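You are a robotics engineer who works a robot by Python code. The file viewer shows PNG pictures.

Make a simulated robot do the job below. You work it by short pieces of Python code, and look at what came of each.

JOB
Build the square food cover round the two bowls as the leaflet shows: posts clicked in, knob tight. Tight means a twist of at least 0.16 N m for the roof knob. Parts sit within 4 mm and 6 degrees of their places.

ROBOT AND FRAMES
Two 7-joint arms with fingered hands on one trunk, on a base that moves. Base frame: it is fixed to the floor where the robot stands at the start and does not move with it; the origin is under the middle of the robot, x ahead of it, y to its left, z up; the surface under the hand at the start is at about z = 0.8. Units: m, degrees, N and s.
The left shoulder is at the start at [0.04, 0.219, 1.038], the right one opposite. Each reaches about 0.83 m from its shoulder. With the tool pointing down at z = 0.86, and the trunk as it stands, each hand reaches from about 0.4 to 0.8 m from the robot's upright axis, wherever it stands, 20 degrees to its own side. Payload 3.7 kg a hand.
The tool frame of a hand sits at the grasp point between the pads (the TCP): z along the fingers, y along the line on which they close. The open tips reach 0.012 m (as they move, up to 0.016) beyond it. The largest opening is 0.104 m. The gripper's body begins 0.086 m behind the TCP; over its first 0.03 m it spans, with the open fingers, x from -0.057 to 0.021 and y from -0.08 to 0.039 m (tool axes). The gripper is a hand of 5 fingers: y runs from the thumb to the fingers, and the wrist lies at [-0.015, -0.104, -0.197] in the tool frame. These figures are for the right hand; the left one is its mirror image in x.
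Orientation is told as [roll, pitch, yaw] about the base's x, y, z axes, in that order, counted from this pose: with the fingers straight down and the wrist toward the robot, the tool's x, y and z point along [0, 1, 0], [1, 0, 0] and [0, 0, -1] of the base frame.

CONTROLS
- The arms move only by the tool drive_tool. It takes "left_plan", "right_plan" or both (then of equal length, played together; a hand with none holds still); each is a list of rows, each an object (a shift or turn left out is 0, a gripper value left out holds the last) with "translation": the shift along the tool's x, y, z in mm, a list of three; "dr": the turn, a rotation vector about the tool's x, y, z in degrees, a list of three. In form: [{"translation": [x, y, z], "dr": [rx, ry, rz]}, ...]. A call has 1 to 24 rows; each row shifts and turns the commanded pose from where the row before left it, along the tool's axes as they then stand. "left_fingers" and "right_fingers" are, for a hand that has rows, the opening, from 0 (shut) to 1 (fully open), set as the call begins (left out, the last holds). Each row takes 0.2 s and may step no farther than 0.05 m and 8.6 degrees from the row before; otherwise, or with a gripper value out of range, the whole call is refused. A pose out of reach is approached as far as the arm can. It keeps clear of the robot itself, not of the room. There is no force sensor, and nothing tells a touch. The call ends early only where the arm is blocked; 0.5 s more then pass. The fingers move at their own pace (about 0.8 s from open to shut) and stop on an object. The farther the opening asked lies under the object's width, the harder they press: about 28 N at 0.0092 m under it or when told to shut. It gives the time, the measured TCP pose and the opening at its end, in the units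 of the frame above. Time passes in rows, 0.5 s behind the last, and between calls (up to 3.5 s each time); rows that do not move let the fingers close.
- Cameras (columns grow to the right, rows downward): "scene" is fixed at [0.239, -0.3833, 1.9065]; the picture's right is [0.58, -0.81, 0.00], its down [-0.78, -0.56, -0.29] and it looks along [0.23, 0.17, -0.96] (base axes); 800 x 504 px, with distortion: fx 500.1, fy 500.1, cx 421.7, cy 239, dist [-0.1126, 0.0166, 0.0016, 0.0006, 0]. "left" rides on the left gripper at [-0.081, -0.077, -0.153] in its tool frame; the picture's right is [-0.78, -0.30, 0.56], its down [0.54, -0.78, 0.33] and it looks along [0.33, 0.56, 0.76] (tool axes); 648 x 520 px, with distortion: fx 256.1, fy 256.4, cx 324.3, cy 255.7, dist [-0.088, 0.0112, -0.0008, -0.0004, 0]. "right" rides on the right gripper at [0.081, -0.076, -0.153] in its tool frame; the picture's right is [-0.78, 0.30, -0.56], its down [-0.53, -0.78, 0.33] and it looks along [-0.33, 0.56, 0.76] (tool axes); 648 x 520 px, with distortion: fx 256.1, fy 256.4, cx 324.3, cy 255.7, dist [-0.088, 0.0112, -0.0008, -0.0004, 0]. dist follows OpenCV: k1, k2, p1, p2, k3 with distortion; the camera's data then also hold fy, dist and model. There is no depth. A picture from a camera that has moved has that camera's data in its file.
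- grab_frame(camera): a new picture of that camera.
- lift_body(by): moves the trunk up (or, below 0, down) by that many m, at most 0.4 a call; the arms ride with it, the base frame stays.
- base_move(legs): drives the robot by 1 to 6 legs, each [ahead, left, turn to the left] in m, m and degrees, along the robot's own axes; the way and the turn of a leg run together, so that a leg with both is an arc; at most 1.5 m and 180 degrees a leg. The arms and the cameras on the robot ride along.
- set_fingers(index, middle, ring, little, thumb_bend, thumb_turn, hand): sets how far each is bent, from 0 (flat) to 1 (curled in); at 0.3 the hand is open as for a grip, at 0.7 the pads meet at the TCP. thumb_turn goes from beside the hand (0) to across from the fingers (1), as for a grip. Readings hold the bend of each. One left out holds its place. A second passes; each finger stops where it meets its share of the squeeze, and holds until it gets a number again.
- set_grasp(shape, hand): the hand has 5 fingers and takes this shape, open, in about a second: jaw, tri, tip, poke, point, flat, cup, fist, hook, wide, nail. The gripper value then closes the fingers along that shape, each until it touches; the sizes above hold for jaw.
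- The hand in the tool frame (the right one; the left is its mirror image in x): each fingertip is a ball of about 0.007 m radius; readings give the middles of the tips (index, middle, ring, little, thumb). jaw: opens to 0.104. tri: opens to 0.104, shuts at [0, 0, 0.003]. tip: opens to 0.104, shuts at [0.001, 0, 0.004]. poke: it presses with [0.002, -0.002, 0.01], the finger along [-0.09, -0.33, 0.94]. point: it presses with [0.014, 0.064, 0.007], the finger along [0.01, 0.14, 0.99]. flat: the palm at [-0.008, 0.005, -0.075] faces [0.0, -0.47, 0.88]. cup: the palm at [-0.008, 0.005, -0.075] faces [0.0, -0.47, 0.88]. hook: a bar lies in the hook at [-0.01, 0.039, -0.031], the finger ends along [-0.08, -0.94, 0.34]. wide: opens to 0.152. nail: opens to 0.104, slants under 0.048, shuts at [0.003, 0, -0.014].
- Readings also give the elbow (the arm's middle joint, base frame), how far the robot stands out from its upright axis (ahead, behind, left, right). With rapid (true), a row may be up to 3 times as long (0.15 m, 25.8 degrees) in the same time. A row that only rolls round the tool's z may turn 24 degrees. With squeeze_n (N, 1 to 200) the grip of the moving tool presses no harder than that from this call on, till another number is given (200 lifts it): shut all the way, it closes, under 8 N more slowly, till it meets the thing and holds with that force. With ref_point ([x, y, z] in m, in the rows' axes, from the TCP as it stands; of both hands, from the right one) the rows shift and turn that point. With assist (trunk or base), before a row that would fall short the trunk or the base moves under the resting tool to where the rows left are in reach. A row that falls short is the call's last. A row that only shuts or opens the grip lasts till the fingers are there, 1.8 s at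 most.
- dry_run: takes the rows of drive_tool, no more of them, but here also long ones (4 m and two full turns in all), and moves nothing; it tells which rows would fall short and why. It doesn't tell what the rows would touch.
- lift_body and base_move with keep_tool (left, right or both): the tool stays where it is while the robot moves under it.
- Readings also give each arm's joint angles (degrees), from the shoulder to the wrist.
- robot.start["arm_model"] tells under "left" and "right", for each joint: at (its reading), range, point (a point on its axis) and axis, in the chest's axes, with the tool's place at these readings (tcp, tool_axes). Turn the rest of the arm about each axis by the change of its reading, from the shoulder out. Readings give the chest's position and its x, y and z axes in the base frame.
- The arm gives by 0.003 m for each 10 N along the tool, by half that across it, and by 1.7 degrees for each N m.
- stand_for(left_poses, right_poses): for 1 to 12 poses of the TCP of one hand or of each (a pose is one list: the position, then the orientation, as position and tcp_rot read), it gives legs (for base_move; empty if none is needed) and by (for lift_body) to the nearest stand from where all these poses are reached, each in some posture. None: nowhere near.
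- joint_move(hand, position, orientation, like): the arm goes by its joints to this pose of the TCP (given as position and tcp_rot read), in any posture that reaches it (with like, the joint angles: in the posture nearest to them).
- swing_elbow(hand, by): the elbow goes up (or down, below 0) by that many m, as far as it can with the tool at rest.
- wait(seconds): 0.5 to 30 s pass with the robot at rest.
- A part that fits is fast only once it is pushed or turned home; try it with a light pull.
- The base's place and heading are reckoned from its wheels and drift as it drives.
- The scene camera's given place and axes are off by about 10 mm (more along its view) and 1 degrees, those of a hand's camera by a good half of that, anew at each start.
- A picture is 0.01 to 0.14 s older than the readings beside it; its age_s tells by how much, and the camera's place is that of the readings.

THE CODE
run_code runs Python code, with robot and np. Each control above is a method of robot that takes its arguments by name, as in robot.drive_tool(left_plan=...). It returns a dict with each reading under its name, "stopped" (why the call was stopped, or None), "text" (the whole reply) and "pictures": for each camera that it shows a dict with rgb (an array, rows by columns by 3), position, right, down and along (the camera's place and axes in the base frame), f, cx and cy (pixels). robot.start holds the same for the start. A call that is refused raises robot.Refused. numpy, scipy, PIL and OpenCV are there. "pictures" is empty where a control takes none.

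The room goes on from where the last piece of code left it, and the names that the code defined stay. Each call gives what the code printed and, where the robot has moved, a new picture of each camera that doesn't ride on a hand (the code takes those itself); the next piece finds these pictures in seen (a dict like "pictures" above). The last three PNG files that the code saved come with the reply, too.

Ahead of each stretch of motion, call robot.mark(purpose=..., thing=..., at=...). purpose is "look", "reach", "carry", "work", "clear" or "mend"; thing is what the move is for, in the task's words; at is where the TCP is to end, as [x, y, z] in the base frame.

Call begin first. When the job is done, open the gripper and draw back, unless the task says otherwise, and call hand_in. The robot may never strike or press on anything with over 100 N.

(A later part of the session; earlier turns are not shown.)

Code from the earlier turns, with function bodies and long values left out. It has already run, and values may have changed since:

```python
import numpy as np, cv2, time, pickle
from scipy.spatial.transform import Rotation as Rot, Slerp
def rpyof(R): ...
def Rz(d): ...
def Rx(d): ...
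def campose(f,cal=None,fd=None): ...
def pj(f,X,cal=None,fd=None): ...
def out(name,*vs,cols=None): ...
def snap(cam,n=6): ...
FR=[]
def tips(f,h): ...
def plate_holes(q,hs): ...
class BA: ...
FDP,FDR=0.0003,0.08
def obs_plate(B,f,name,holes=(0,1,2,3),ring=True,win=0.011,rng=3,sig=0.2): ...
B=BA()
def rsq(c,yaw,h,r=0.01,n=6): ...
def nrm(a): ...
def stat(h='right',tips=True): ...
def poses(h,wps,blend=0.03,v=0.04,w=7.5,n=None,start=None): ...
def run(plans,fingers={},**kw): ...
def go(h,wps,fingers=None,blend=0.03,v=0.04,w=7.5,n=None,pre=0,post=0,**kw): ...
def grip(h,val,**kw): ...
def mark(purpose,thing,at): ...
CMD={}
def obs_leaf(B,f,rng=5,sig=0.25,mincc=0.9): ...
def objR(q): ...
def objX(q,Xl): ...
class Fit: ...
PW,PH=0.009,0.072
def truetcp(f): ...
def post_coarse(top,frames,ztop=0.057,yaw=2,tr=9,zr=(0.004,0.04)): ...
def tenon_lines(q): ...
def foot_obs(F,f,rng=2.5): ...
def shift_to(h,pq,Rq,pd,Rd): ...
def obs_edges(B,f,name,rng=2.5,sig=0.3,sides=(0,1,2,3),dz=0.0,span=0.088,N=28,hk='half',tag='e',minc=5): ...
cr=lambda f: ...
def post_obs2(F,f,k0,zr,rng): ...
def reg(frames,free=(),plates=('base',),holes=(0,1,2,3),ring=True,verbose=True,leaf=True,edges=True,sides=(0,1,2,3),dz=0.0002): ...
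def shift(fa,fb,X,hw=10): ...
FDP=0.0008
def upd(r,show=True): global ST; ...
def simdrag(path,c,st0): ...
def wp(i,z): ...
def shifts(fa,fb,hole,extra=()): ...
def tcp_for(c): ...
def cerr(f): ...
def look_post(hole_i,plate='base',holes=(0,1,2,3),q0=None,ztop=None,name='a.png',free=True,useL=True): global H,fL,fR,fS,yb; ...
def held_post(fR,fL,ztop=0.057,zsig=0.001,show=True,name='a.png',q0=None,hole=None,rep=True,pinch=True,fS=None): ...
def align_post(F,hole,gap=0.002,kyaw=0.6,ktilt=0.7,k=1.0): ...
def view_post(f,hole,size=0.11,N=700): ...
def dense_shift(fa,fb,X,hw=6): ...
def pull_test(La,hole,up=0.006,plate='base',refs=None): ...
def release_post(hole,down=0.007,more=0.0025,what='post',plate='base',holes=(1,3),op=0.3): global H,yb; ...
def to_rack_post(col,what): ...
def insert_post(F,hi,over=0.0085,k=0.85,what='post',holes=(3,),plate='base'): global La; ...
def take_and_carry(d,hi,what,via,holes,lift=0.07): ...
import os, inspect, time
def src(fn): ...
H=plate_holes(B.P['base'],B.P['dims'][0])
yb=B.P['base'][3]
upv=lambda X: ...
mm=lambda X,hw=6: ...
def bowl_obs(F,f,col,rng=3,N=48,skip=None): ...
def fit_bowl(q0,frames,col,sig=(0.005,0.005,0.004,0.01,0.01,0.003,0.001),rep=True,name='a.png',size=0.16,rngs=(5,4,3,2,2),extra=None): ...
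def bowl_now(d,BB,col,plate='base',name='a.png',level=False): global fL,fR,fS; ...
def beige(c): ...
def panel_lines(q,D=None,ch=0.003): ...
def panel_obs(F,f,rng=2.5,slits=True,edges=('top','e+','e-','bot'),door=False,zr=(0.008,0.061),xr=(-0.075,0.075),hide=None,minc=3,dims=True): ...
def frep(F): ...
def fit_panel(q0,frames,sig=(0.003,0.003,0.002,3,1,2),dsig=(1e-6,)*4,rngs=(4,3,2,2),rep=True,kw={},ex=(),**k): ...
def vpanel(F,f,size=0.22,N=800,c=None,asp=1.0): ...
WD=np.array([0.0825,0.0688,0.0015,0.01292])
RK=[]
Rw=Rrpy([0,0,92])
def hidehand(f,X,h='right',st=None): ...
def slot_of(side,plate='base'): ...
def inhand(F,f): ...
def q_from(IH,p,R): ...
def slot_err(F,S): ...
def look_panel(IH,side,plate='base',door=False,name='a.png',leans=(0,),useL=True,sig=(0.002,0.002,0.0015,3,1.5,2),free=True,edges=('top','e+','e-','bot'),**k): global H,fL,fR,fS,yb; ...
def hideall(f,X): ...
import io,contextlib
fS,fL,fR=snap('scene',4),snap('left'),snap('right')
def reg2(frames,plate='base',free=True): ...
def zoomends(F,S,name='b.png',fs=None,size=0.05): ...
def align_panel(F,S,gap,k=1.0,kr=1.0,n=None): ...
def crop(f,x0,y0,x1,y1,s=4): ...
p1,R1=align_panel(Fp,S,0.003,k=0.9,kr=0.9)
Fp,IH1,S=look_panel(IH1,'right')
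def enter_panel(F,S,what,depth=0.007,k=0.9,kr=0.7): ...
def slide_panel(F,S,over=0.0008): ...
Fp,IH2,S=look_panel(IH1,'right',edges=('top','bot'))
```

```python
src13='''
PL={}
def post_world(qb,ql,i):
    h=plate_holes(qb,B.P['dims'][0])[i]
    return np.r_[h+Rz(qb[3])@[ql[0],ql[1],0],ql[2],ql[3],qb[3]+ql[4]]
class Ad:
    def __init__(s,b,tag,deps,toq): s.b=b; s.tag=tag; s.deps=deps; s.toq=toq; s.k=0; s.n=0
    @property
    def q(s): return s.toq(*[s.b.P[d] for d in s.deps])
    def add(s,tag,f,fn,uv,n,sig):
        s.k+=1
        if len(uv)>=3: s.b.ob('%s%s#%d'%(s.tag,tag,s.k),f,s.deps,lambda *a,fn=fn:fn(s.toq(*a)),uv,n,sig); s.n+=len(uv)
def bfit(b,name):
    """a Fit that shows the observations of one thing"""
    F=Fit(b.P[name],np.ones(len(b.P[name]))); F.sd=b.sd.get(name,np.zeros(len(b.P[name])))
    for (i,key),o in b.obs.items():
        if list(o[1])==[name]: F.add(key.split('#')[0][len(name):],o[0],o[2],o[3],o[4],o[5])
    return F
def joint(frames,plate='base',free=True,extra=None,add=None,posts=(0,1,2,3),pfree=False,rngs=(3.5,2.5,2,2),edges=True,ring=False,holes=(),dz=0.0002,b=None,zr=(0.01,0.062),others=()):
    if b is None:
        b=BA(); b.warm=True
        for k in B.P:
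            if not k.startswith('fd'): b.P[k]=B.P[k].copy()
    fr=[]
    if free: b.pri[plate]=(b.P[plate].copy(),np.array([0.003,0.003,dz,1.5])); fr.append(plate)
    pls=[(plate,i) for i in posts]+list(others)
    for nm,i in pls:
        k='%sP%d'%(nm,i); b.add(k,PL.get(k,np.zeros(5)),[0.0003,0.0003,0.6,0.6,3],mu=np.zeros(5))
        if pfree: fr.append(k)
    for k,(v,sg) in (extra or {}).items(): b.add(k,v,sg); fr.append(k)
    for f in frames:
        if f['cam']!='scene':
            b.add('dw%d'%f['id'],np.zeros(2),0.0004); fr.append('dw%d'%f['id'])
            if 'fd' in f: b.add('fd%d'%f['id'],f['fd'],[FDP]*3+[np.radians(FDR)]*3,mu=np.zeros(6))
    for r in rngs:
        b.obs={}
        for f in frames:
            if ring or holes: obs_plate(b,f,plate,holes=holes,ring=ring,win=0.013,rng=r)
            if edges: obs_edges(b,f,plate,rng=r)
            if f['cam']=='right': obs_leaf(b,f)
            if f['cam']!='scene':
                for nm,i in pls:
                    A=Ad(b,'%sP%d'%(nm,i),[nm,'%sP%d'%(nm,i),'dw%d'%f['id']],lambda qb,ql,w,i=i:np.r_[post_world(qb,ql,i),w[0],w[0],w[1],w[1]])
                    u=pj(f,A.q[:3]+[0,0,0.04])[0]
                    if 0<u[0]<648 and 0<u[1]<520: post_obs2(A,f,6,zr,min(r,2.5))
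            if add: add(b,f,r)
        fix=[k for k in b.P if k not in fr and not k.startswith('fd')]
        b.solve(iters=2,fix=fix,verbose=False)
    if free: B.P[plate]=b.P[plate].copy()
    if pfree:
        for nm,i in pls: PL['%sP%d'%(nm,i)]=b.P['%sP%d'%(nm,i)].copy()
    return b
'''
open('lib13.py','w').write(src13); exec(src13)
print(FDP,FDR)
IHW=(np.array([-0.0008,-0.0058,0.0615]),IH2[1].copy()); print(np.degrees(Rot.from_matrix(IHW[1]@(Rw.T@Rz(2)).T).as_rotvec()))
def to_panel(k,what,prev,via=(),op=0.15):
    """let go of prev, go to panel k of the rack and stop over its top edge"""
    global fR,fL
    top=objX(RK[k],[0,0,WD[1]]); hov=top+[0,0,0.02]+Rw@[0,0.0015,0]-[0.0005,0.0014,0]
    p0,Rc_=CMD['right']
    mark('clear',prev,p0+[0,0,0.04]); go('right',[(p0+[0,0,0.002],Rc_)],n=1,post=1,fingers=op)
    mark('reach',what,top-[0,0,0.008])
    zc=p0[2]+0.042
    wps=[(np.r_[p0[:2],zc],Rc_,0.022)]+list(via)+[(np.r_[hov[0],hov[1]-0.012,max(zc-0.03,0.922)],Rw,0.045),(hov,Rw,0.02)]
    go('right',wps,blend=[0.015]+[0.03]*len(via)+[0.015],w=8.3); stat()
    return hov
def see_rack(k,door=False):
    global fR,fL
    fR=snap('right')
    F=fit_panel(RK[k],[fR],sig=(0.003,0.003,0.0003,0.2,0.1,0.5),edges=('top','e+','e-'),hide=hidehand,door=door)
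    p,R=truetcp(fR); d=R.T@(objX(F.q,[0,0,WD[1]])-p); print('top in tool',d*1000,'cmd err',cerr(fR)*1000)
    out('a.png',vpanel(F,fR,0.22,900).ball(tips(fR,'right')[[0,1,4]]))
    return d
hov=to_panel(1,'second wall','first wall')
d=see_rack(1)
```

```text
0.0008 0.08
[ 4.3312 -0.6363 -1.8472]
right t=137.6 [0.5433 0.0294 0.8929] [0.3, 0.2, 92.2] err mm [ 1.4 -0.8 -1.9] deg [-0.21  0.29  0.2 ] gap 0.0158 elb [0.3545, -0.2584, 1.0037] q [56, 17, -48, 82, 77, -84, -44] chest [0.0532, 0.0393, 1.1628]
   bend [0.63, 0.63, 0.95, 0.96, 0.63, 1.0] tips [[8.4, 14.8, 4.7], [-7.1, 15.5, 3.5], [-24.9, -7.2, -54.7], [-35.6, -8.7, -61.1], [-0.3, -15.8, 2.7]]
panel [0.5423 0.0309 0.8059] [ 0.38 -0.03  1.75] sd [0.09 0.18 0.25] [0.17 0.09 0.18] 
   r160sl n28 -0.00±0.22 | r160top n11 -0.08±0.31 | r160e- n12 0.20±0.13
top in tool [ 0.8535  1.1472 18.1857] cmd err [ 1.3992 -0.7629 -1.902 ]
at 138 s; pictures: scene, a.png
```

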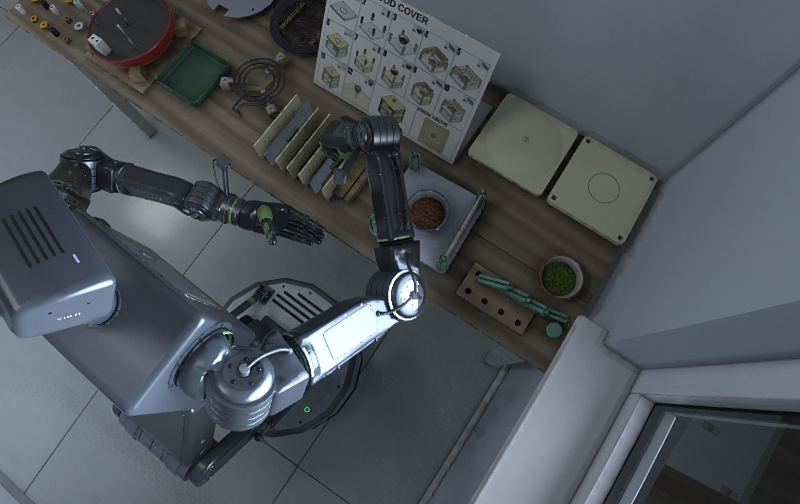

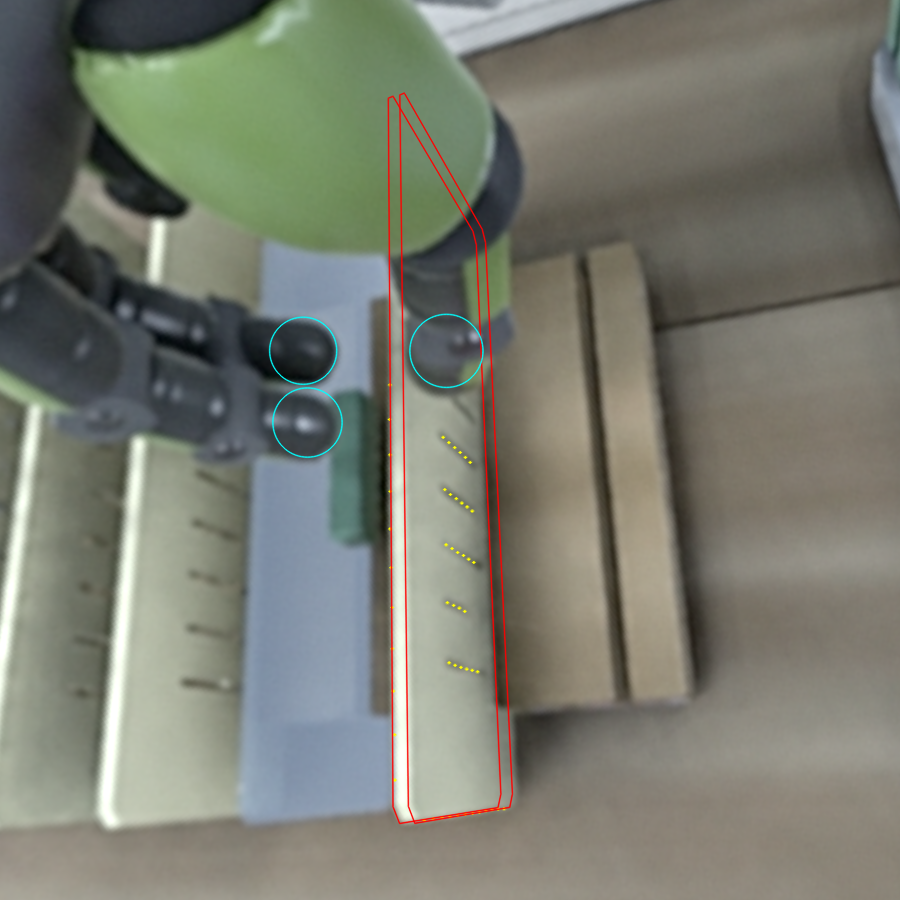

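```python
t0=time.time()
fs=[FR[i] for i in (112,113,128,129,134,135,145,146,148,149,152,153,111,144)]
print([(f['id'],f['cam']) for f in fs])
b=joint(fs,'base',pfree=True,rngs=(2.5,2,2))
print(time.time()-t0,B.P['base'])
for i in range(4):
    k='baseP%d'%i; q=post_world(B.P['base'],PL[k],i); print(k,PL[k]*[1000,1000,1,1,1],'sd',(b.sd[k]*[1000,1000,1,1,1]).round(2),'top off',((objX(q,[0,0,PH])-H[i])*1000).round(2))
b.report()
for f in fs:
    if 'fd' in f: print(f['id'],(f['fd'][:3]*1000).round(1),np.degrees(f['fd'][3:]).round(2))
```

```text
[(112, 'left'), (113, 'right'), (128, 'left'), (129, 'right'), (134, 'left'), (135, 'right'), (145, 'left'), (146, 'right'), (148, 'left'), (149, 'right'), (152, 'left'), (153, 'right'), (111, 'scene'), (144, 'scene')]
7.43729043006897 [ 0.564  -0.188   0.8182  4.4484]
baseP0 [ 0.2566 -0.0973  0.0646  0.1045  0.1237] sd [0.12 0.08 0.11 0.15 0.29] top off [ 0.37 -0.27 70.74]
baseP1 [ 0.3838 -0.0454  0.0726 -0.0843  0.9593] sd [0.17 0.14 0.19 0.21 0.59] top off [ 0.33 -0.21 70.74]
baseP2 [-0.0685  0.0776  0.1614  0.2117 -0.7903] sd [0.08 0.15 0.17 0.09 0.29] top off [ 0.17 -0.31 70.74]
baseP3 [ 0.3974 -0.5483  0.3118  0.1122  0.4753] sd [0.08 0.15 0.2  0.1  0.28] top off [ 0.63 -1.08 70.74]
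(112, 'left') {'basee0': (21, 0.0), 'basee1': (23, 0.01), 'basee3': (19, 0.15), 'baseP0g-1+0': (14, 0.29), 'baseP0g+0+1': (14, 0.31), 'baseP0s+1': (13, 0.17), 'baseP0s-1': (14, 0.29), 'baseP1g-1+0': (8, 0.13), 'baseP1g+0+1': (14, 0.15), 'baseP1s+1': (9, 0.33), 'baseP1s-1': (14, 0.14), 'baseP2g+0+1': (14, 0.3), 'baseP2s-1': (14, 0.01), 'baseP3g+0+1': (14, 0.3), 'baseP3s+1': (13, 0.72), 'baseP3s-1': (14, 0.15)}
(113, 'right') {'basee0': (22, 0.09), 'basee1': (21, 0.01), 'basee2': (25, 0.13), 'basee3': (19, 0.15), 'baseP0g-1+0': (14, 0.29), 'baseP0s-1': (14, 0.37), 'baseP1g-1+0': (14, 0.59), 'baseP1s+1': (13, 0.28), 'baseP1s-1': (9, 0.24), 'baseP2g-1+0': (14, 0.29), 'baseP2g+0-1': (9, 2.33), 'baseP2s+1': (12, 0.31), 'baseP2s-1': (13, 0.16), 'baseP3g-1+0': (14, 0.31), 'baseP3g+0+1': (14, 0.02), 'baseP3s+1': (4, 1.07), 'baseP3s-1': (14, 0.43)}
(128, 'left') {'basee0': (18, 0.1), 'basee1': (23, 0.15), 'baseP0g-1+0': (14, 0.16), 'baseP0g+0+1': (14, 0.3), 'baseP0s+1': (13, 0.17), 'baseP0s-1': (14, 0.14), 'baseP2g+0+1': (14, 0.28), 'baseP2s-1': (14, 0.13), 'baseP3g+0+1': (14, 0.3), 'baseP3s+1': (10, 0.43), 'baseP3s-1': (14, 0.1)}
(129, 'right') {'basee0': (11, 0.14), 'basee1': (27, 0.15), 'basee2': (24, 0.15), 'basee3': (8, 0.15), 'leaf': (4, 0.13), 'baseP0g-1+0': (8, 0.48), 'baseP0s+1': (10, 0.17), 'baseP0s-1': (14, 0.22), 'baseP2s-1': (3, 1.35), 'baseP3g+0+1': (14, 0.71), 'baseP3s+1': (14, 0.41)}
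(134, 'left') {'basee0': (19, 0.14), 'basee1': (23, 0.15), 'basee3': (4, 0.23), 'baseP0g-1+0': (14, 0.16), 'baseP0g+0+1': (14, 0.3), 'baseP0s+1': (13, 0.15), 'baseP0s-1': (14, 0.23), 'baseP2g+0+1': (14, 0.15), 'baseP2s-1': (14, 0.17), 'baseP3g+0+1': (14, 0.3), 'baseP3s+1': (9, 0.28), 'baseP3s-1': (13, 0.14)}
(135, 'right') {'basee0': (11, 0.14), 'basee1': (26, 0.14), 'basee2': (25, 0.15), 'basee3': (5, 0.15), 'leaf': (2, 0.06), 'baseP0g-1+0': (4, 0.71), 'baseP0s+1': (9, 0.47), 'baseP0s-1': (14, 0.27), 'baseP1g-1+0': (3, 0.67), 'baseP2s-1': (5, 0.87), 'baseP3g+0+1': (14, 1.23), 'baseP3s+1': (14, 0.53)}
(145, 'left') {'basee0': (20, 0.14), 'basee1': (23, 0.14), 'basee3': (4, 0.43), 'baseP0g-1+0': (14, 0.18), 'baseP0g+0+1': (14, 0.29), 'baseP0s+1': (13, 0.15), 'baseP0s-1': (14, 0.29), 'baseP1g-1+0': (7, 0.13), 'baseP1g+0+1': (12, 0.14), 'baseP1s+1': (3, 0.31), 'baseP1s-1': (12, 0.23), 'baseP2g+0+1': (14, 0.16), 'baseP2s-1': (14, 0.14), 'baseP3g+0+1': (14, 0.29), 'baseP3s+1': (10, 0.44), 'baseP3s-1': (14, 0.15)}
(146, 'right') {'basee1': (23, 0.13), 'basee2': (21, 0.13), 'leaf': (32, 0.09), 'baseP1g-1+0': (13, 0.13), 'baseP1s-1': (3, 0.03), 'baseP2g+0-1': (14, 0.15), 'baseP2s+1': (13, 0.18), 'baseP2s-1': (13, 0.28), 'baseP3g+0-1': (12, 0.2), 'baseP3s-1': (12, 0.16)}
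(148, 'left') {'basee0': (20, 0.13), 'basee1': (23, 0.15), 'basee3': (4, 0.35), 'baseP0g-1+0': (14, 0.15), 'baseP0g+0+1': (14, 0.24), 'baseP0s+1': (13, 0.12), 'baseP0s-1': (14, 0.15), 'baseP1g-1+0': (10, 0.13), 'baseP1g+0+1': (12, 0.15), 'baseP1s+1': (5, 0.48), 'baseP1s-1': (12, 0.15), 'baseP2g+0+1': (14, 0.15), 'baseP2s-1': (14, 0.15), 'baseP3g+0+1': (14, 0.29), 'baseP3s+1': (11, 0.43), 'baseP3s-1': (14, 0.14)}
(149, 'right') {'basee1': (24, 0.1), 'basee2': (21, 0.31), 'leaf': (28, 0.13), 'baseP0s-1': (10, 0.29), 'baseP1g-1+0': (13, 0.28), 'baseP1s-1': (7, 0.15), 'baseP2g+0-1': (14, 0.0), 'baseP2s+1': (14, 0.3), 'baseP2s-1': (14, 0.29), 'baseP3g+0-1': (12, 1.31), 'baseP3s+1': (8, 0.43), 'baseP3s-1': (13, 0.17)}
(152, 'left') {'basee0': (21, 0.15), 'basee1': (23, 0.0), 'basee3': (4, 0.33), 'baseP0g-1+0': (14, 0.15), 'baseP0g+0+1': (14, 0.17), 'baseP0s+1': (13, 0.01), 'baseP0s-1': (14, 0.32), 'baseP1g-1+0': (8, 0.13), 'baseP1g+0+1': (12, 0.14), 'baseP1s+1': (6, 0.54), 'baseP1s-1': (12, 0.13), 'baseP2g+0+1': (14, 0.26), 'baseP2s-1': (14, 0.16), 'baseP3g+0+1': (14, 0.29), 'baseP3s+1': (11, 0.45), 'baseP3s-1': (14, 0.1)}
(153, 'right') {'basee1': (23, 0.14), 'basee2': (20, 0.31), 'leaf': (28, 0.09), 'baseP0s-1': (3, 2.35), 'baseP1g-1+0': (13, 0.15), 'baseP1s-1': (6, 0.15), 'baseP2g+0-1': (14, 0.14), 'baseP2s+1': (14, 0.15), 'baseP2s-1': (14, 0.16), 'baseP3g+0-1': (13, 0.74), 'baseP3s+1': (7, 1.18), 'baseP3s-1': (13, 0.3)}
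(111, 'scene') {'basee0': (21, 0.14), 'basee1': (21, 0.01)}
(144, 'scene') {'basee0': (12, 0.29), 'basee1': (21, 0.01)}
112 [ 0.5  0.8 -0. ] [0.12 0.01 0.04]
113 [-0.1  0.3  1.1] [ 0.05 -0.05 -0.09]
128 [ 0.8  0.9 -1.2] [ 0.01 -0.02  0.01]
129 [-1.   1.9  0.2] [ 0.01 -0.1  -0.15]
134 [-0.1 -0.  -0.3] [ 0.04 -0.04  0.01]
135 [-0.4 -0.3  0.8] [ 0.05 -0.08 -0.13]
145 [ 0.1  0.3 -0.6] [ 0.08 -0.03 -0.02]
146 [-1.  -1.3 -0.2] [ 0.04  0.02 -0.17]
148 [ 0.   0.3 -0.5] [ 0.08 -0.03 -0.03]
149 [-0.9 -0.7  0.7] [ 0.06  0.1  -0.02]
152 [ 0.   0.2 -0.6] [ 0.09 -0.02 -0.  ]
153 [ 0.6 -1.8  1.5] [ 0.07  0.12 -0.08]
at 138 s; pictures: none, as the robot has not moved
```

```python
src14='''
def slot_of(side,plate='base'):
    i,j,yw={'right':(1,3,0),'left':(0,2,0),'back':(1,0,-90),'front':(3,2,-90)}[side]
    qb=B.P[plate]; T=[objX(post_world(qb,PL.get('%sP%d'%(plate,k),np.zeros(5))*0.6,k),[0,0,PH]) for k in(i,j)]
    c=(T[0]+T[1])/2; d=T[0]-T[1]
    return np.r_[c[:2],qb[2],np.degrees(np.arctan2(d[1],d[0]))]
def hideall(f,X):
    hid=hidehand(f,X); pos=campose(f)[0]; X=np.asarray(X)
    for c,R,hs in OCC:
        o=R.T@(pos-c); D=(X-c)@R-o
        with np.errstate(all='ignore'):
            t1=(-hs-o)/D; t2=(hs-o)/D
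        lo=np.minimum(t1,t2).max(1); hi=np.maximum(t1,t2).min(1); hid|=(lo<hi)&(lo<0.995)&(hi>0)
    return hid
OCC=[]
def occ_posts(plate): return [(h+[0,0,0.04],Rz(B.P[plate][3]),np.array([0.011,0.011,0.04])) for h in plate_holes(B.P[plate],B.P['dims'][0])]
def occ_wall(side,plate):
    S=slot_of(side,plate); return (S[:3]+[0,0,0.035],Rz(S[3]),np.array([0.083,0.003,0.0365]))
WALLS={'base':['right'],'mid':[]}
def look_panel(IH,side,plate='base',door=False,name='a.png',leans=(0,),sig=(0.002,0.002,0.0015,3,1.5,2),edges=('top','e+','e-','bot'),rep=True,pe=True,**k):
    global fS,fL,fR,H,yb,OCC,bj
    fS,fL,fR=snap('scene',4),snap('left'),snap('right'); old=B.P[plate].copy()
    OCC=occ_posts(plate)+[occ_wall(s,plate) for s in WALLS[plate] if s!=side]
    joint([fS,fL,fR],plate,rngs=(3.5,2.5),edges=pe)
    p,R=truetcp(fR); best=None
    for ln in leans:
        Q=Rx(ln); pin=np.array([0,-0.002,0.003]); q0=q_from((pin+Q@(IH[0]-pin),Q@IH[1]),p,R)
        with contextlib.redirect_stdout(io.StringIO()):
            F=fit_panel(q0,[fR,fL],sig=sig,door=door,hide=hideall,edges=edges,**k)
        sc=(np.abs(F.res(F.q))<1.5).sum()
        if best is None or sc>best[0]: best=(sc,F)
    def add(b,f,r):
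        if f['cam']!='scene':
            A=Ad(b,'pan',['pan'],lambda q:np.r_[q,WD]); panel_obs(A,f,r,door=door,hide=hideall,edges=edges,**k)
            if door: handle_obs(A,f,r,hideall)
    bj=joint([fS,fL,fR],plate,extra={'pan':(best[1].q[:6],sig)},add=add,rngs=(2,2),edges=pe)
    F=bfit(bj,'pan'); print('panel',F.q[:3],F.q[3:6].round(2),'sd',(F.sd[:3]*1000).round(2),F.sd[3:6].round(2),'plate moved',((B.P[plate]-old)*[1e3,1e3,1e3,1]).round(1))
    if rep: frep(F)
    F.q=np.r_[F.q,WD]; F.o=[(o[0],o[1],(lambda q,fn=o[2]:fn(q[:6])))+tuple(o[3:]) for o in F.o]
    H=plate_holes(B.P[plate],B.P['dims'][0]); yb=B.P[plate][3]; S=slot_of(side,plate)
    IH=inhand(F,fR); print('   top in tool',((IH[0]+IH[1]@[0,0,WD[1]])*1000).round(1),'foot',(IH[0]*1000).round(1),'cmd err',(cerr(fR)*1000).round(1))
    slot_err(F,S)
    vs=[vpanel(F,f,0.24,900,c=objX(F.q,[0,0,0.015])) for f in(fR,fL)]
    for v in vs:
        for h_ in H: v.line(rsq(h_+[0,0,PH],yb,PW,0.0001,2),(0,0,255))
    out(name,*vs)
    return F,IH,S
def take_panel(d,side,what,plate='base',zc=None,via=None,IH=None,depth=0.0085,sq=10):
    IH=IH or IHW
    p0,_=CMD['right']; tg=p0+Rw@((d-[0,-0.0015,-depth])*[0.8,0.8,1])
    go('right',[(tg,Rw)],v=0.013,fingers=0.125)
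    grip('right',0.0,squeeze_n=sq); stat()
    S=slot_of(side,plate); Rt=Rz(S[3])@IH[1].T; pt=S[:3]+[0,0,PH+0.012]-Rt@IH[0]
    zc=zc or S[2]+PH+0.0845
    mark('carry',what,pt-[0,0,PH+0.012])
    dirn=nrm(np.r_[(tg-pt)[:2],0])
    wps=[(tg+[0,0,0.022],Rw,0.011),(np.r_[tg[:2],zc],Rw,0.032)]+(via or [])+[(np.r_[pt[:2],zc]+dirn*0.008,Rt,0.042),(pt,Rt,0.012)]
    go('right',wps,blend=[0.005,0.02]+[0.03]*len(via or [])+[0.008],w=8); stat()
'''
open('lib14.py','w').write(src14); exec(src14)
for s in('right','back','left','front'): print(s,slot_of(s))
S=slot_of('back'); Rt=Rz(S[3])@IHW[1].T; print(rpyof(Rt))
take_panel(d,'back','second wall')
Fp,IH1,S=look_panel(IHW,'back',leans=(-4,0,4)); zoomends(Fp,S)
```

```text
right [ 0.571  -0.275   0.8182  4.6097]
back [  0.6509  -0.1813   0.8182 -85.5724]
left [ 0.5574 -0.1014  0.8182  4.4393]
front [  0.4775  -0.1951   0.8182 -85.4866]
[ 0.7073 -4.3201  2.5528]
right t=139.8 [0.541  0.033  0.8672] [0.3, 0.2, 92.1] err mm [-0.1  0.7 -0.9] deg [-0.21  0.29  0.1 ] gap 0.0003 elb [0.3458, -0.2566, 0.9945] q [54, 17, -49, 81, 76, -82, -46] chest [0.0524, 0.0409, 1.1636]
   bend [0.7, 0.7, 0.96, 0.97, 0.69, 1.0] tips [[7.8, 5.9, 2.5], [-8.0, 5.0, 3.8], [-24.3, -6.8, -57.2], [-36.0, -7.2, -62.8], [-0.7, -7.8, 2.8]]
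right t=144.5 [ 0.6525 -0.1799  0.9602] [0.5, -4.3, 2.3] err mm [ 0.5  1.3 -2.3] deg [-0.21  0.01 -0.27] gap 0.0001 elb [0.3172, -0.3553, 1.0228] q [55, 35, -39, 95, 38, -84, 32] chest [0.0519, 0.0396, 1.1611]
   bend [0.7, 0.71, 1.0, 1.0, 0.7, 1.0] tips [[9.5, 6.1, 4.4], [-10.1, 2.6, 4.0], [-24.6, -4.6, -65.5], [-37.1, -5.2, -70.3], [0.7, -8.1, 2.9]]
panel [ 0.6519 -0.1807  0.9002] [  0.41   1.29 -88.3 ] sd [0.3  0.24 0.28] [0.21 0.54 0.22] plate moved [-0.4 -0.1  0.4  0.1]
   l162sl n30 -0.12±0.86 | l162top n12 -0.04±0.27 | l162bot n3 1.21±0.69 | r163sl n21 0.19±0.78 | r163bot n3 -0.22±0.98
   top in tool [-1.9  0.7 -9. ] foot [-1.9 -5.9 59.5] cmd err [ 1.4  2.1 -2.5]
   bottom corners - groove mouths mm (along,across,up): +end [-0.65 -2.55 10.45]  -end [-0.44  5.57 11.74] lean,tip,yaw [-1.26  0.48 -2.82]
at 144 s; pictures: scene, a.png, b.png
```

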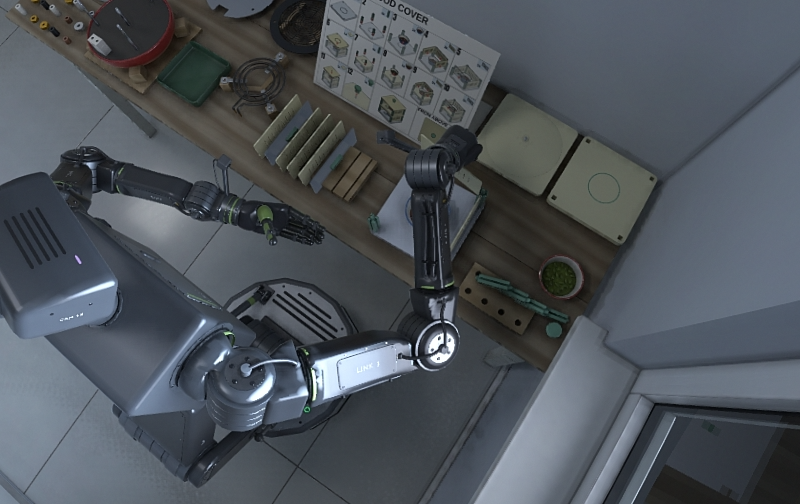

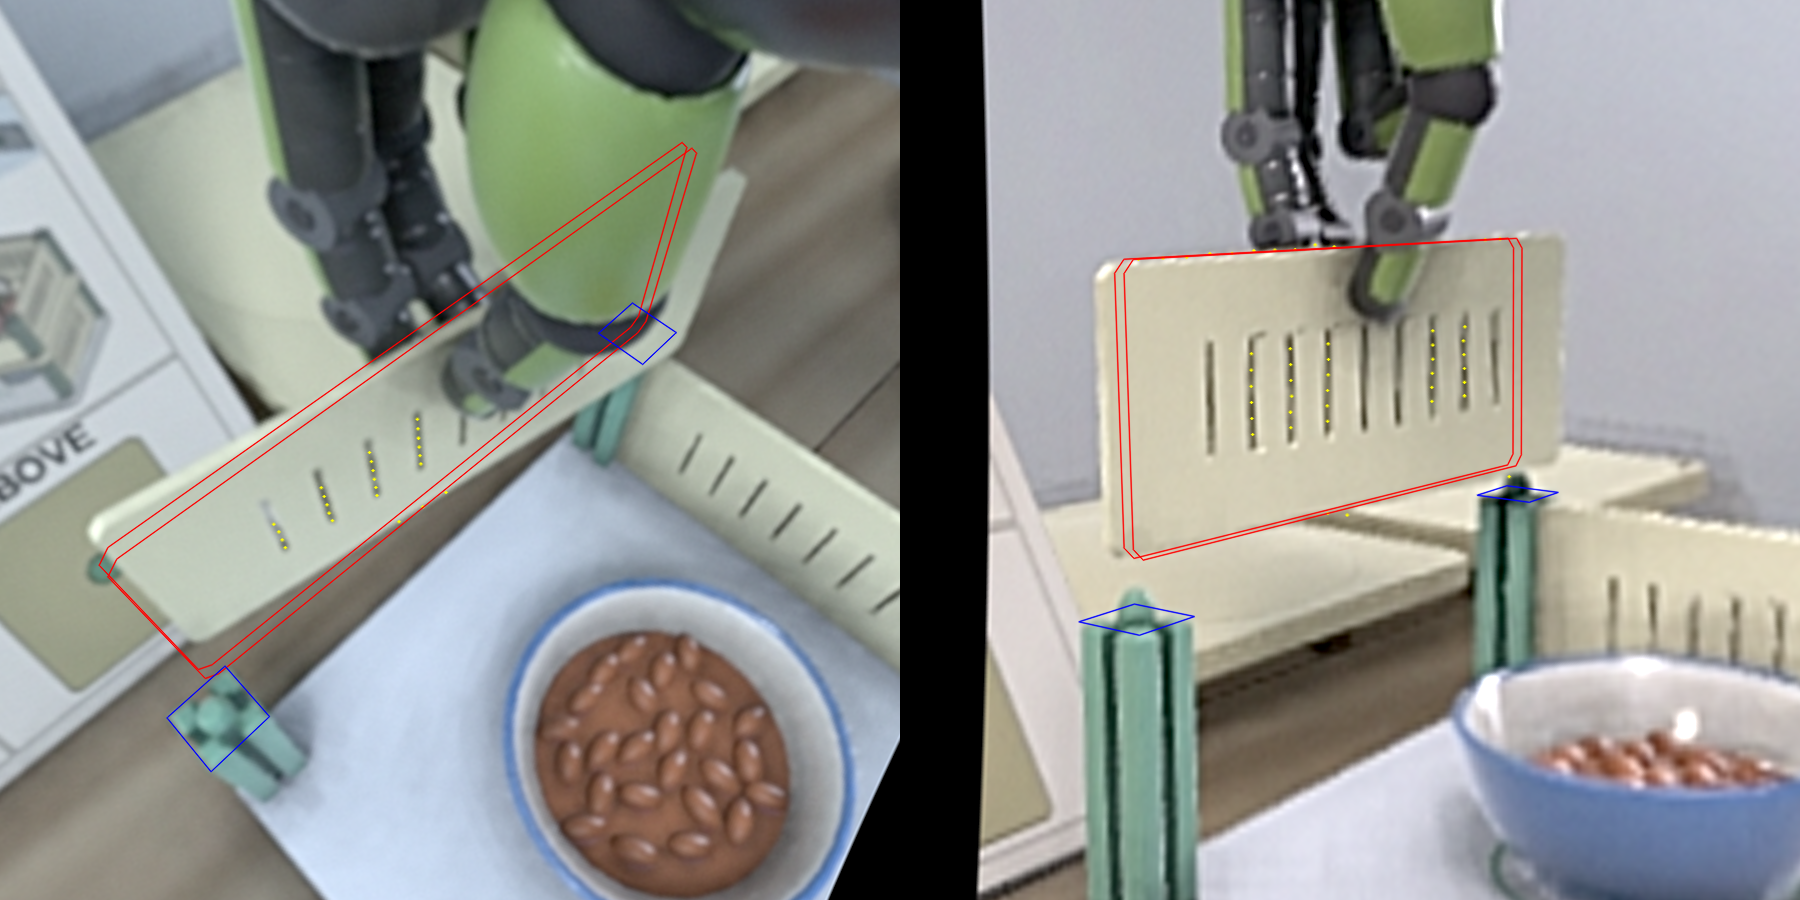

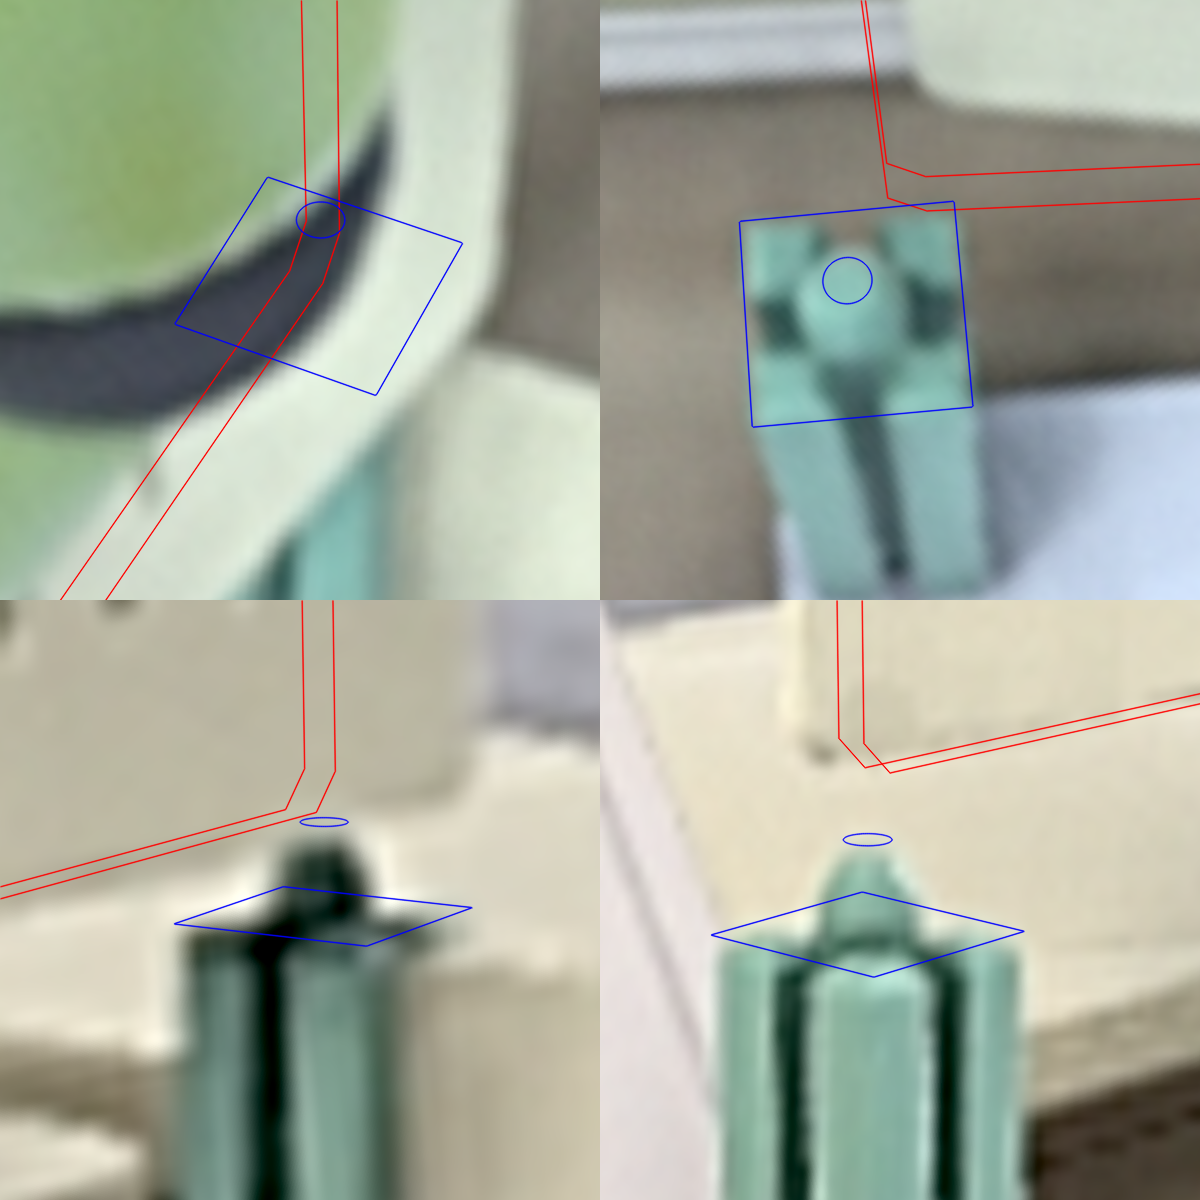

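```python
src15='''
def coarse_panel(IH,frames,door,edges,yaws=np.arange(-14,14.1,2),leans=np.arange(-8,8.1,2),dys=(-0.002,0,0.002),top=4,**k):
    """score by edge strength along the outline"""
    p,R=truetcp(frames[0]); maps=[]
    for f in frames:
        I=cv2.GaussianBlur(f['img'],(0,0),1.3); gx=cv2.Sobel(I,cv2.CV_32F,1,0)/8; gy=cv2.Sobel(I,cv2.CV_32F,0,1)/8; maps.append((gx,gy))
    L,Hh=WD[:2]; s=np.linspace(-0.078,0.078,24); z=np.linspace(0.005,0.064,10)
    Xl=np.vstack([np.c_[s,0*s,0*s],np.c_[s,0*s,0*s+Hh],np.c_[0*z+L,0*z,z],np.c_[0*z-L,0*z,z]]); Tl=np.vstack([np.tile([1.,0,0],(48,1)),np.tile([0,0,1.],(20,1))])
    pin=np.array([0,-0.002,0.003]); res=[]; q0=q_from(IH,p,R); vis=[~hideall(f,objX(q0,Xl)) for f in frames]
    for yw in yaws:
        for ln in leans:
            for dy in dys:
                Q=Rz(yw)@Rx(ln); q=q_from((pin+[0,dy,0]+Q@(IH[0]-pin),Q@IH[1]),p,R); X=objX(q,Xl); T=Tl@objR(q).T; sc=0
                for f,(gx,gy),v in zip(frames,maps,vis):
                    u=pj(f,X[v]); t=pj(f,X[v]+T[v]*1e-4)-u; t/=np.linalg.norm(t,axis=1)[:,None]+1e-12; u=u.astype(np.float32)[None]
                    a=cv2.remap(gx,u[...,0].copy(),u[...,1].copy(),cv2.INTER_LINEAR)[0]; b_=cv2.remap(gy,u[...,0].copy(),u[...,1].copy(),cv2.INTER_LINEAR)[0]
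                    gn=np.linalg.norm(a*t[:,1:]-b_*t[:,:1],axis=1); gt=np.linalg.norm(a*t[:,:1]+b_*t[:,1:],axis=1)
                    sc+=np.minimum(np.maximum(gn-2*gt,0),8).sum()
                res.append((sc,yw,ln,dy,q))
    res.sort(key=lambda r:-r[0]); return res[:top]
def look_panel(IH,side,plate='base',door=False,name='a.png',wide=False,sig=(0.002,0.002,0.0015,3,1.5,2),edges=('top','e+','e-','bot'),rep=True,pe=True,new=True,**k):
    global fS,fL,fR,H,yb,OCC,bj
    if new: fS,fL,fR=snap('scene',4),snap('left'),snap('right')
    old=B.P[plate].copy()
    OCC=occ_posts(plate)+[occ_wall(s,plate) for s in WALLS[plate] if s!=side]
    joint([fS,fL,fR],plate,rngs=(3.5,2.5),edges=pe)
    p,R=truetcp(fR); best=None
    c=coarse_panel(IH,[fR,fL],door,edges) if wide else coarse_panel(IH,[fR,fL],door,edges,yaws=np.arange(-4,4.1,1),leans=(-2,0,2),dys=(-0.001,0.001),top=2)
    for q0 in [x[4] for x in c]+[q_from(IH,p,R)]:
        with contextlib.redirect_stdout(io.StringIO()):
            F=fit_panel(q0,[fR,fL],sig=sig,door=door,hide=hideall,edges=edges,**k)
        sc=(np.abs(F.res(F.q))<1.5).sum()
        if best is None or sc>best[0]: best=(sc,F)
    def add(b,f,r):
        if f['cam']!='scene':
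            A=Ad(b,'pan',['pan'],lambda q:np.r_[q,WD]); panel_obs(A,f,r,door=door,hide=hideall,edges=edges,**k)
    bj=joint([fS,fL,fR],plate,extra={'pan':(best[1].q[:6],sig)},add=add,rngs=(2,2),edges=pe)
    F=bfit(bj,'pan'); print('panel',F.q[:3],F.q[3:6].round(2),'sd',(F.sd[:3]*1000).round(2),F.sd[3:6].round(2),'plate moved',((B.P[plate]-old)*[1e3,1e3,1e3,1]).round(1))
    if rep: frep(F)
    F.q=np.r_[F.q,WD]; F.o=[(o[0],o[1],(lambda q,fn=o[2]:fn(q[:6])))+tuple(o[3:]) for o in F.o]
    H=plate_holes(B.P[plate],B.P['dims'][0]); yb=B.P[plate][3]; S=slot_of(side,plate)
    IH=inhand(F,fR); print('   top in tool',((IH[0]+IH[1]@[0,0,WD[1]])*1000).round(1),'foot',(IH[0]*1000).round(1),'turn in hand',np.degrees(Rot.from_matrix(IH[1]@(Rw.T@Rz(2)).T).as_rotvec()).round(1),'cmd err',(cerr(fR)*1000).round(1))
    slot_err(F,S)
    vs=[vpanel(F,f,0.24,900,c=objX(F.q,[0,0,0.015])) for f in(fR,fL)]
    for v in vs:
        for h_ in H: v.line(rsq(h_+[0,0,PH],yb,PW,0.0001,2),(0,0,255))
    out(name,*vs)
    return F,IH,S
'''
open('lib15.py','w').write(src15); exec(src15)
B.P['base'][2]=0.8182
Fp,IH1,S=look_panel(IHW,'back',wide=True); zoomends(Fp,S)
```

```text
panel [ 0.6504 -0.1824  0.8998] [ -0.57  -0.1  -96.65] sd [0.18 0.14 0.23] [0.14 0.15 0.1 ] plate moved [ 0.   0.1  0.1 -0. ]
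   l165sl n54 0.00±0.13 | l165top n13 -0.30±0.29 | l165e+ n9 -0.53±0.55 | l165e- n10 0.13±0.14 | l165bot n4 0.56±0.56 | r166sl n24 -0.14±0.20 | r166top n7 0.33±0.34 | r166e- n12 0.43±0.18 | r166bot n13 0.07±0.05
   top in tool [-2.4 -2.4 -8.6] foot [-3.6 -7.4 60. ] turn in hand [ 4.1 -1.3  8.9] cmd err [ 1.3  2.1 -2.3]
   bottom corners - groove mouths mm (along,across,up): +end [ -0.41 -16.11  11.81]  -end [ 2.71 15.79 10.22] lean,tip,yaw [  0.11  -0.57 -11.15]
at 144 s; pictures: a.png, b.png
```

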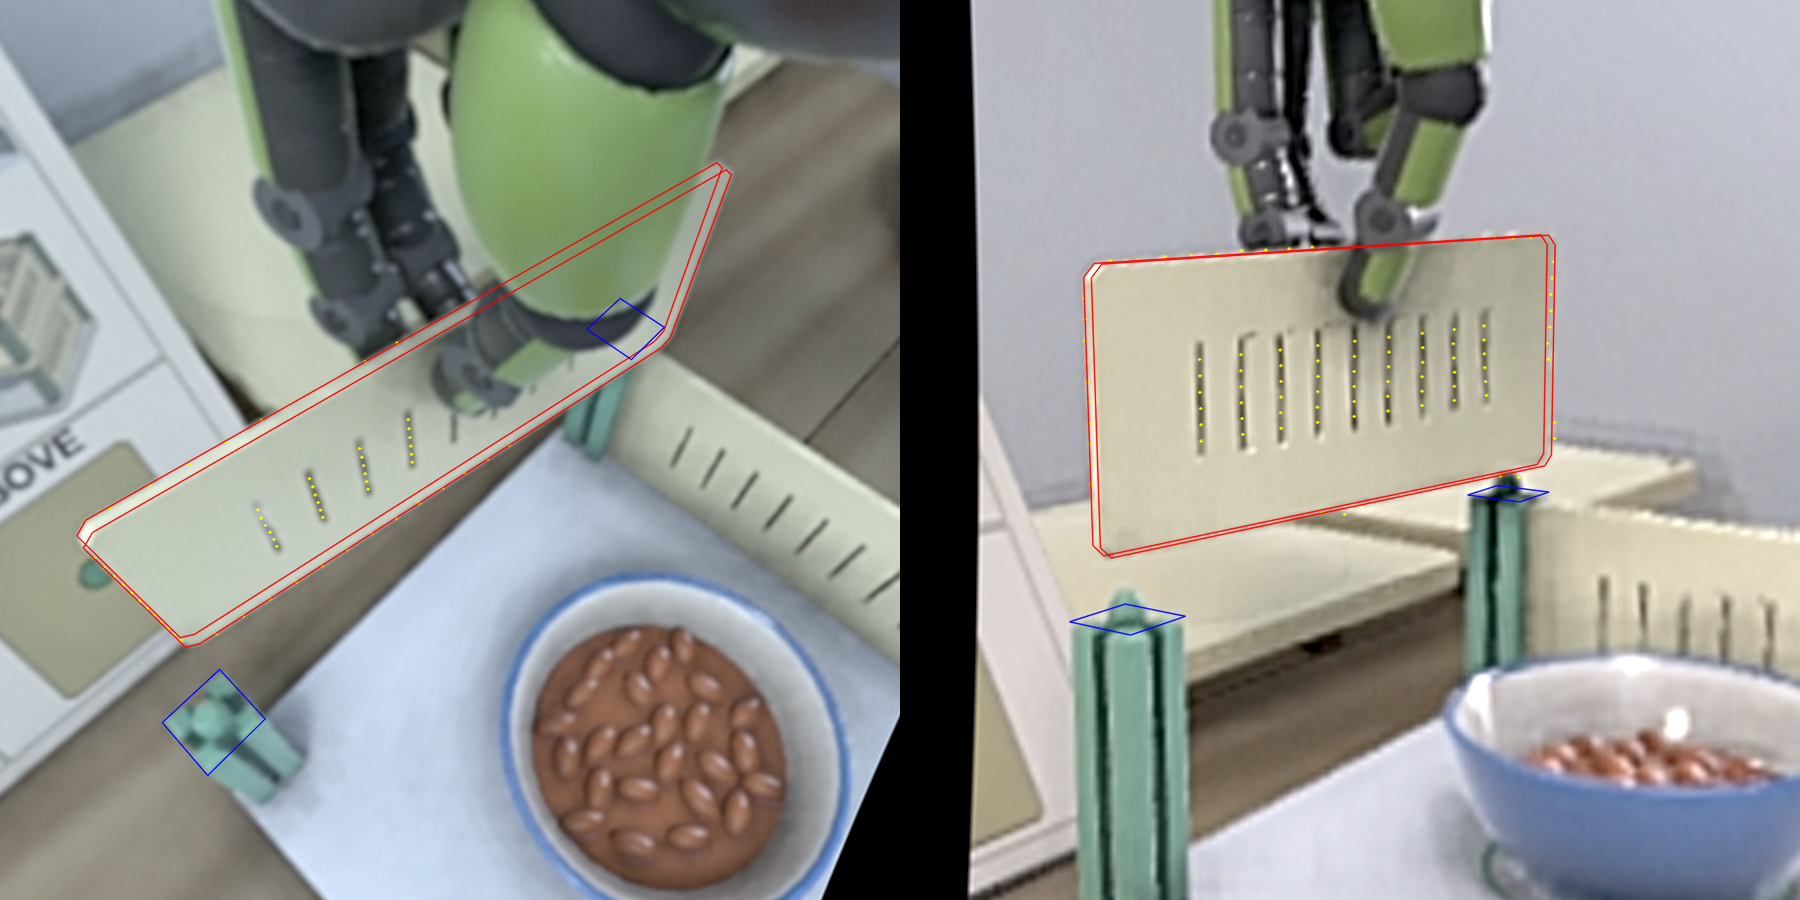

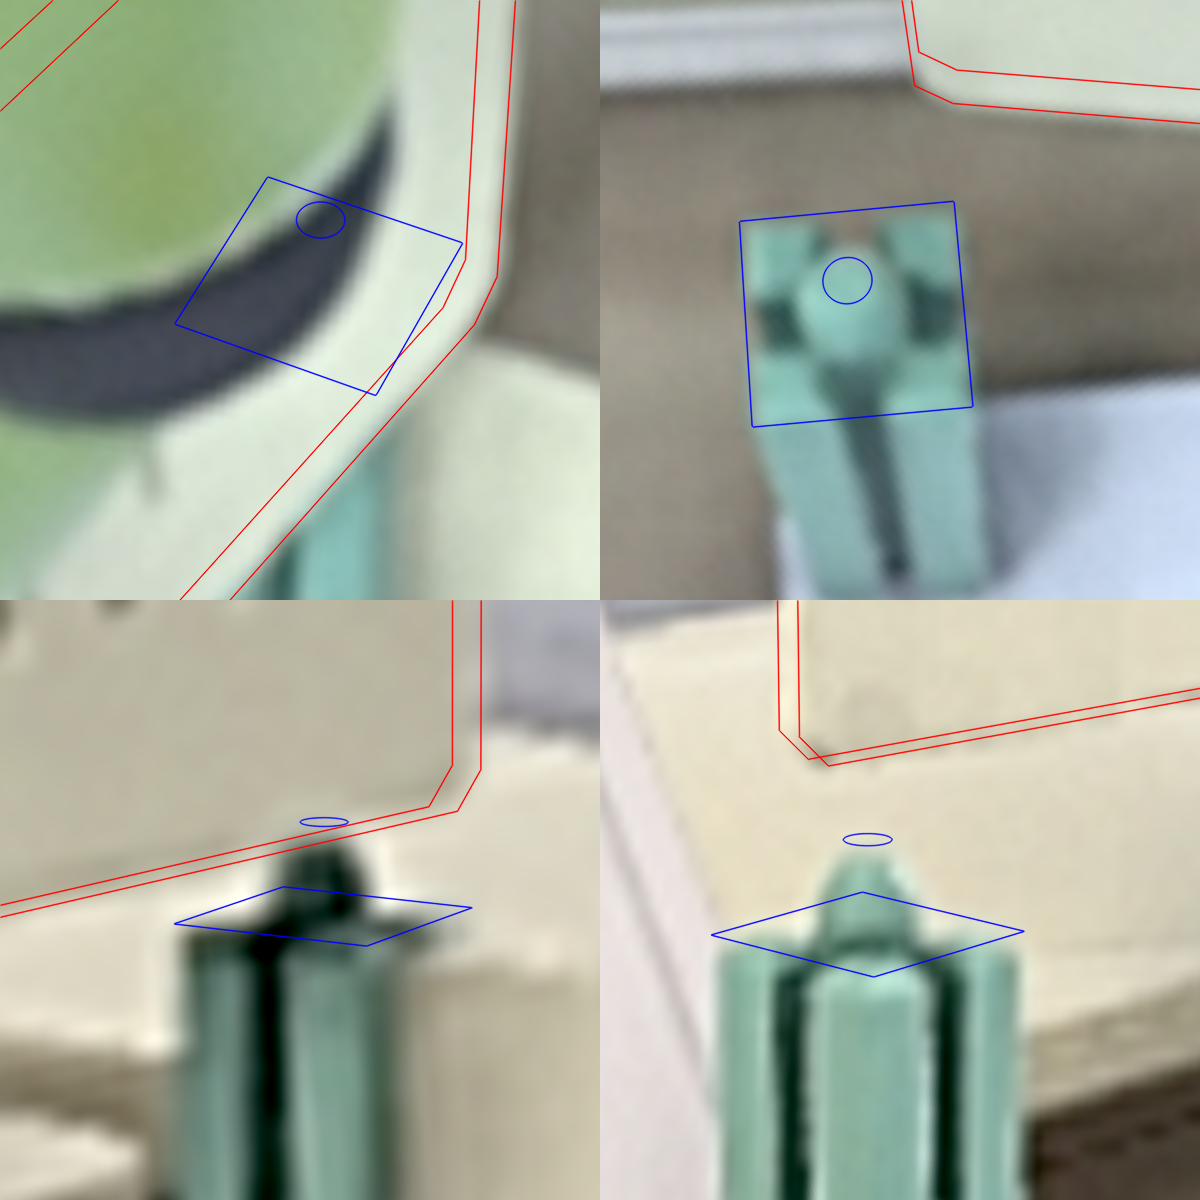

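```python
def bring_panel(F,S,gap=0.0045,n=None,k=1.0):
    p1,R1=align_panel(F,S,gap,k=k); p0,R0_=CMD['right']
    ang=np.degrees(Rot.from_matrix(R1@R0_.T).magnitude()); n=n or int(max(2,np.ceil(ang/2.5)))
    e=np.abs(np.array(slot_err(F,S)[0])[:,1]).max()
    wps=[(np.r_[p1[:2],p1[2]*0.25+p0[2]*0.75],R1),(p1,R1)] if e>3 else [(p1,R1)]
    ps=poses('right',wps[:1],n=n)+([wps[1]] if len(wps)>1 else [])
    run({'right':ps}); stat()
bring_panel(Fp,S)
Fp,IH1,S=look_panel(IH1,'back'); zoomends(Fp,S)
```

```text
bottom corners - groove mouths mm (along,across,up): +end [ -0.41 -16.11  11.81]  -end [ 2.71 15.79 10.22] lean,tip,yaw [  0.11  -0.57 -11.15]
right t=146.0 [ 0.6525 -0.1783  0.9554] [0.8, -4.0, 13.8] err mm [ 0.5  2.1 -0.5] deg [-0.53  0.13  0.11] gap 0.0001 elb [0.3139, -0.3634, 1.0227] q [54, 37, -37, 92, 47, -78, 19] chest [0.052, 0.0396, 1.1611]
   bend [0.7, 0.71, 1.0, 1.0, 0.7, 1.0] tips [[9.5, 6.1, 4.4], [-9.1, 3.0, 3.5], [-24.6, -4.6, -65.5], [-37.1, -5.2, -70.3], [0.1, -8.5, 2.9]]
panel [ 0.6526 -0.1807  0.8929] [  0.04  -1.42 -84.55] sd [0.19 0.14 0.24] [0.17 0.14 0.09] plate moved [ 0.1  0.   0.1 -0. ]
   l168sl n52 -0.01±0.25 | l168top n9 -0.22±0.27 | l168e+ n3 -0.51±0.22 | l168e- n8 0.16±0.16 | l168bot n5 1.30±0.80 | r169sl n23 -0.01±0.18 | r169top n9 0.19±0.46 | r169e- n12 0.23±0.26 | r169bot n13 0.10±0.12
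   top in tool [-2.3 -1.8 -6.1] foot [-3.6 -4.9 62.6] turn in hand [ 2.5 -1.3  8.3] cmd err [ 0.4  2.5 -0.2]
   bottom corners - groove mouths mm (along,across,up): +end [-0.49  3.48  4.18]  -end [-0.47  0.63  3.91] lean,tip,yaw [ 1.42 -0.08  0.99]
at 146 s; pictures: scene, a.png, b.png
```

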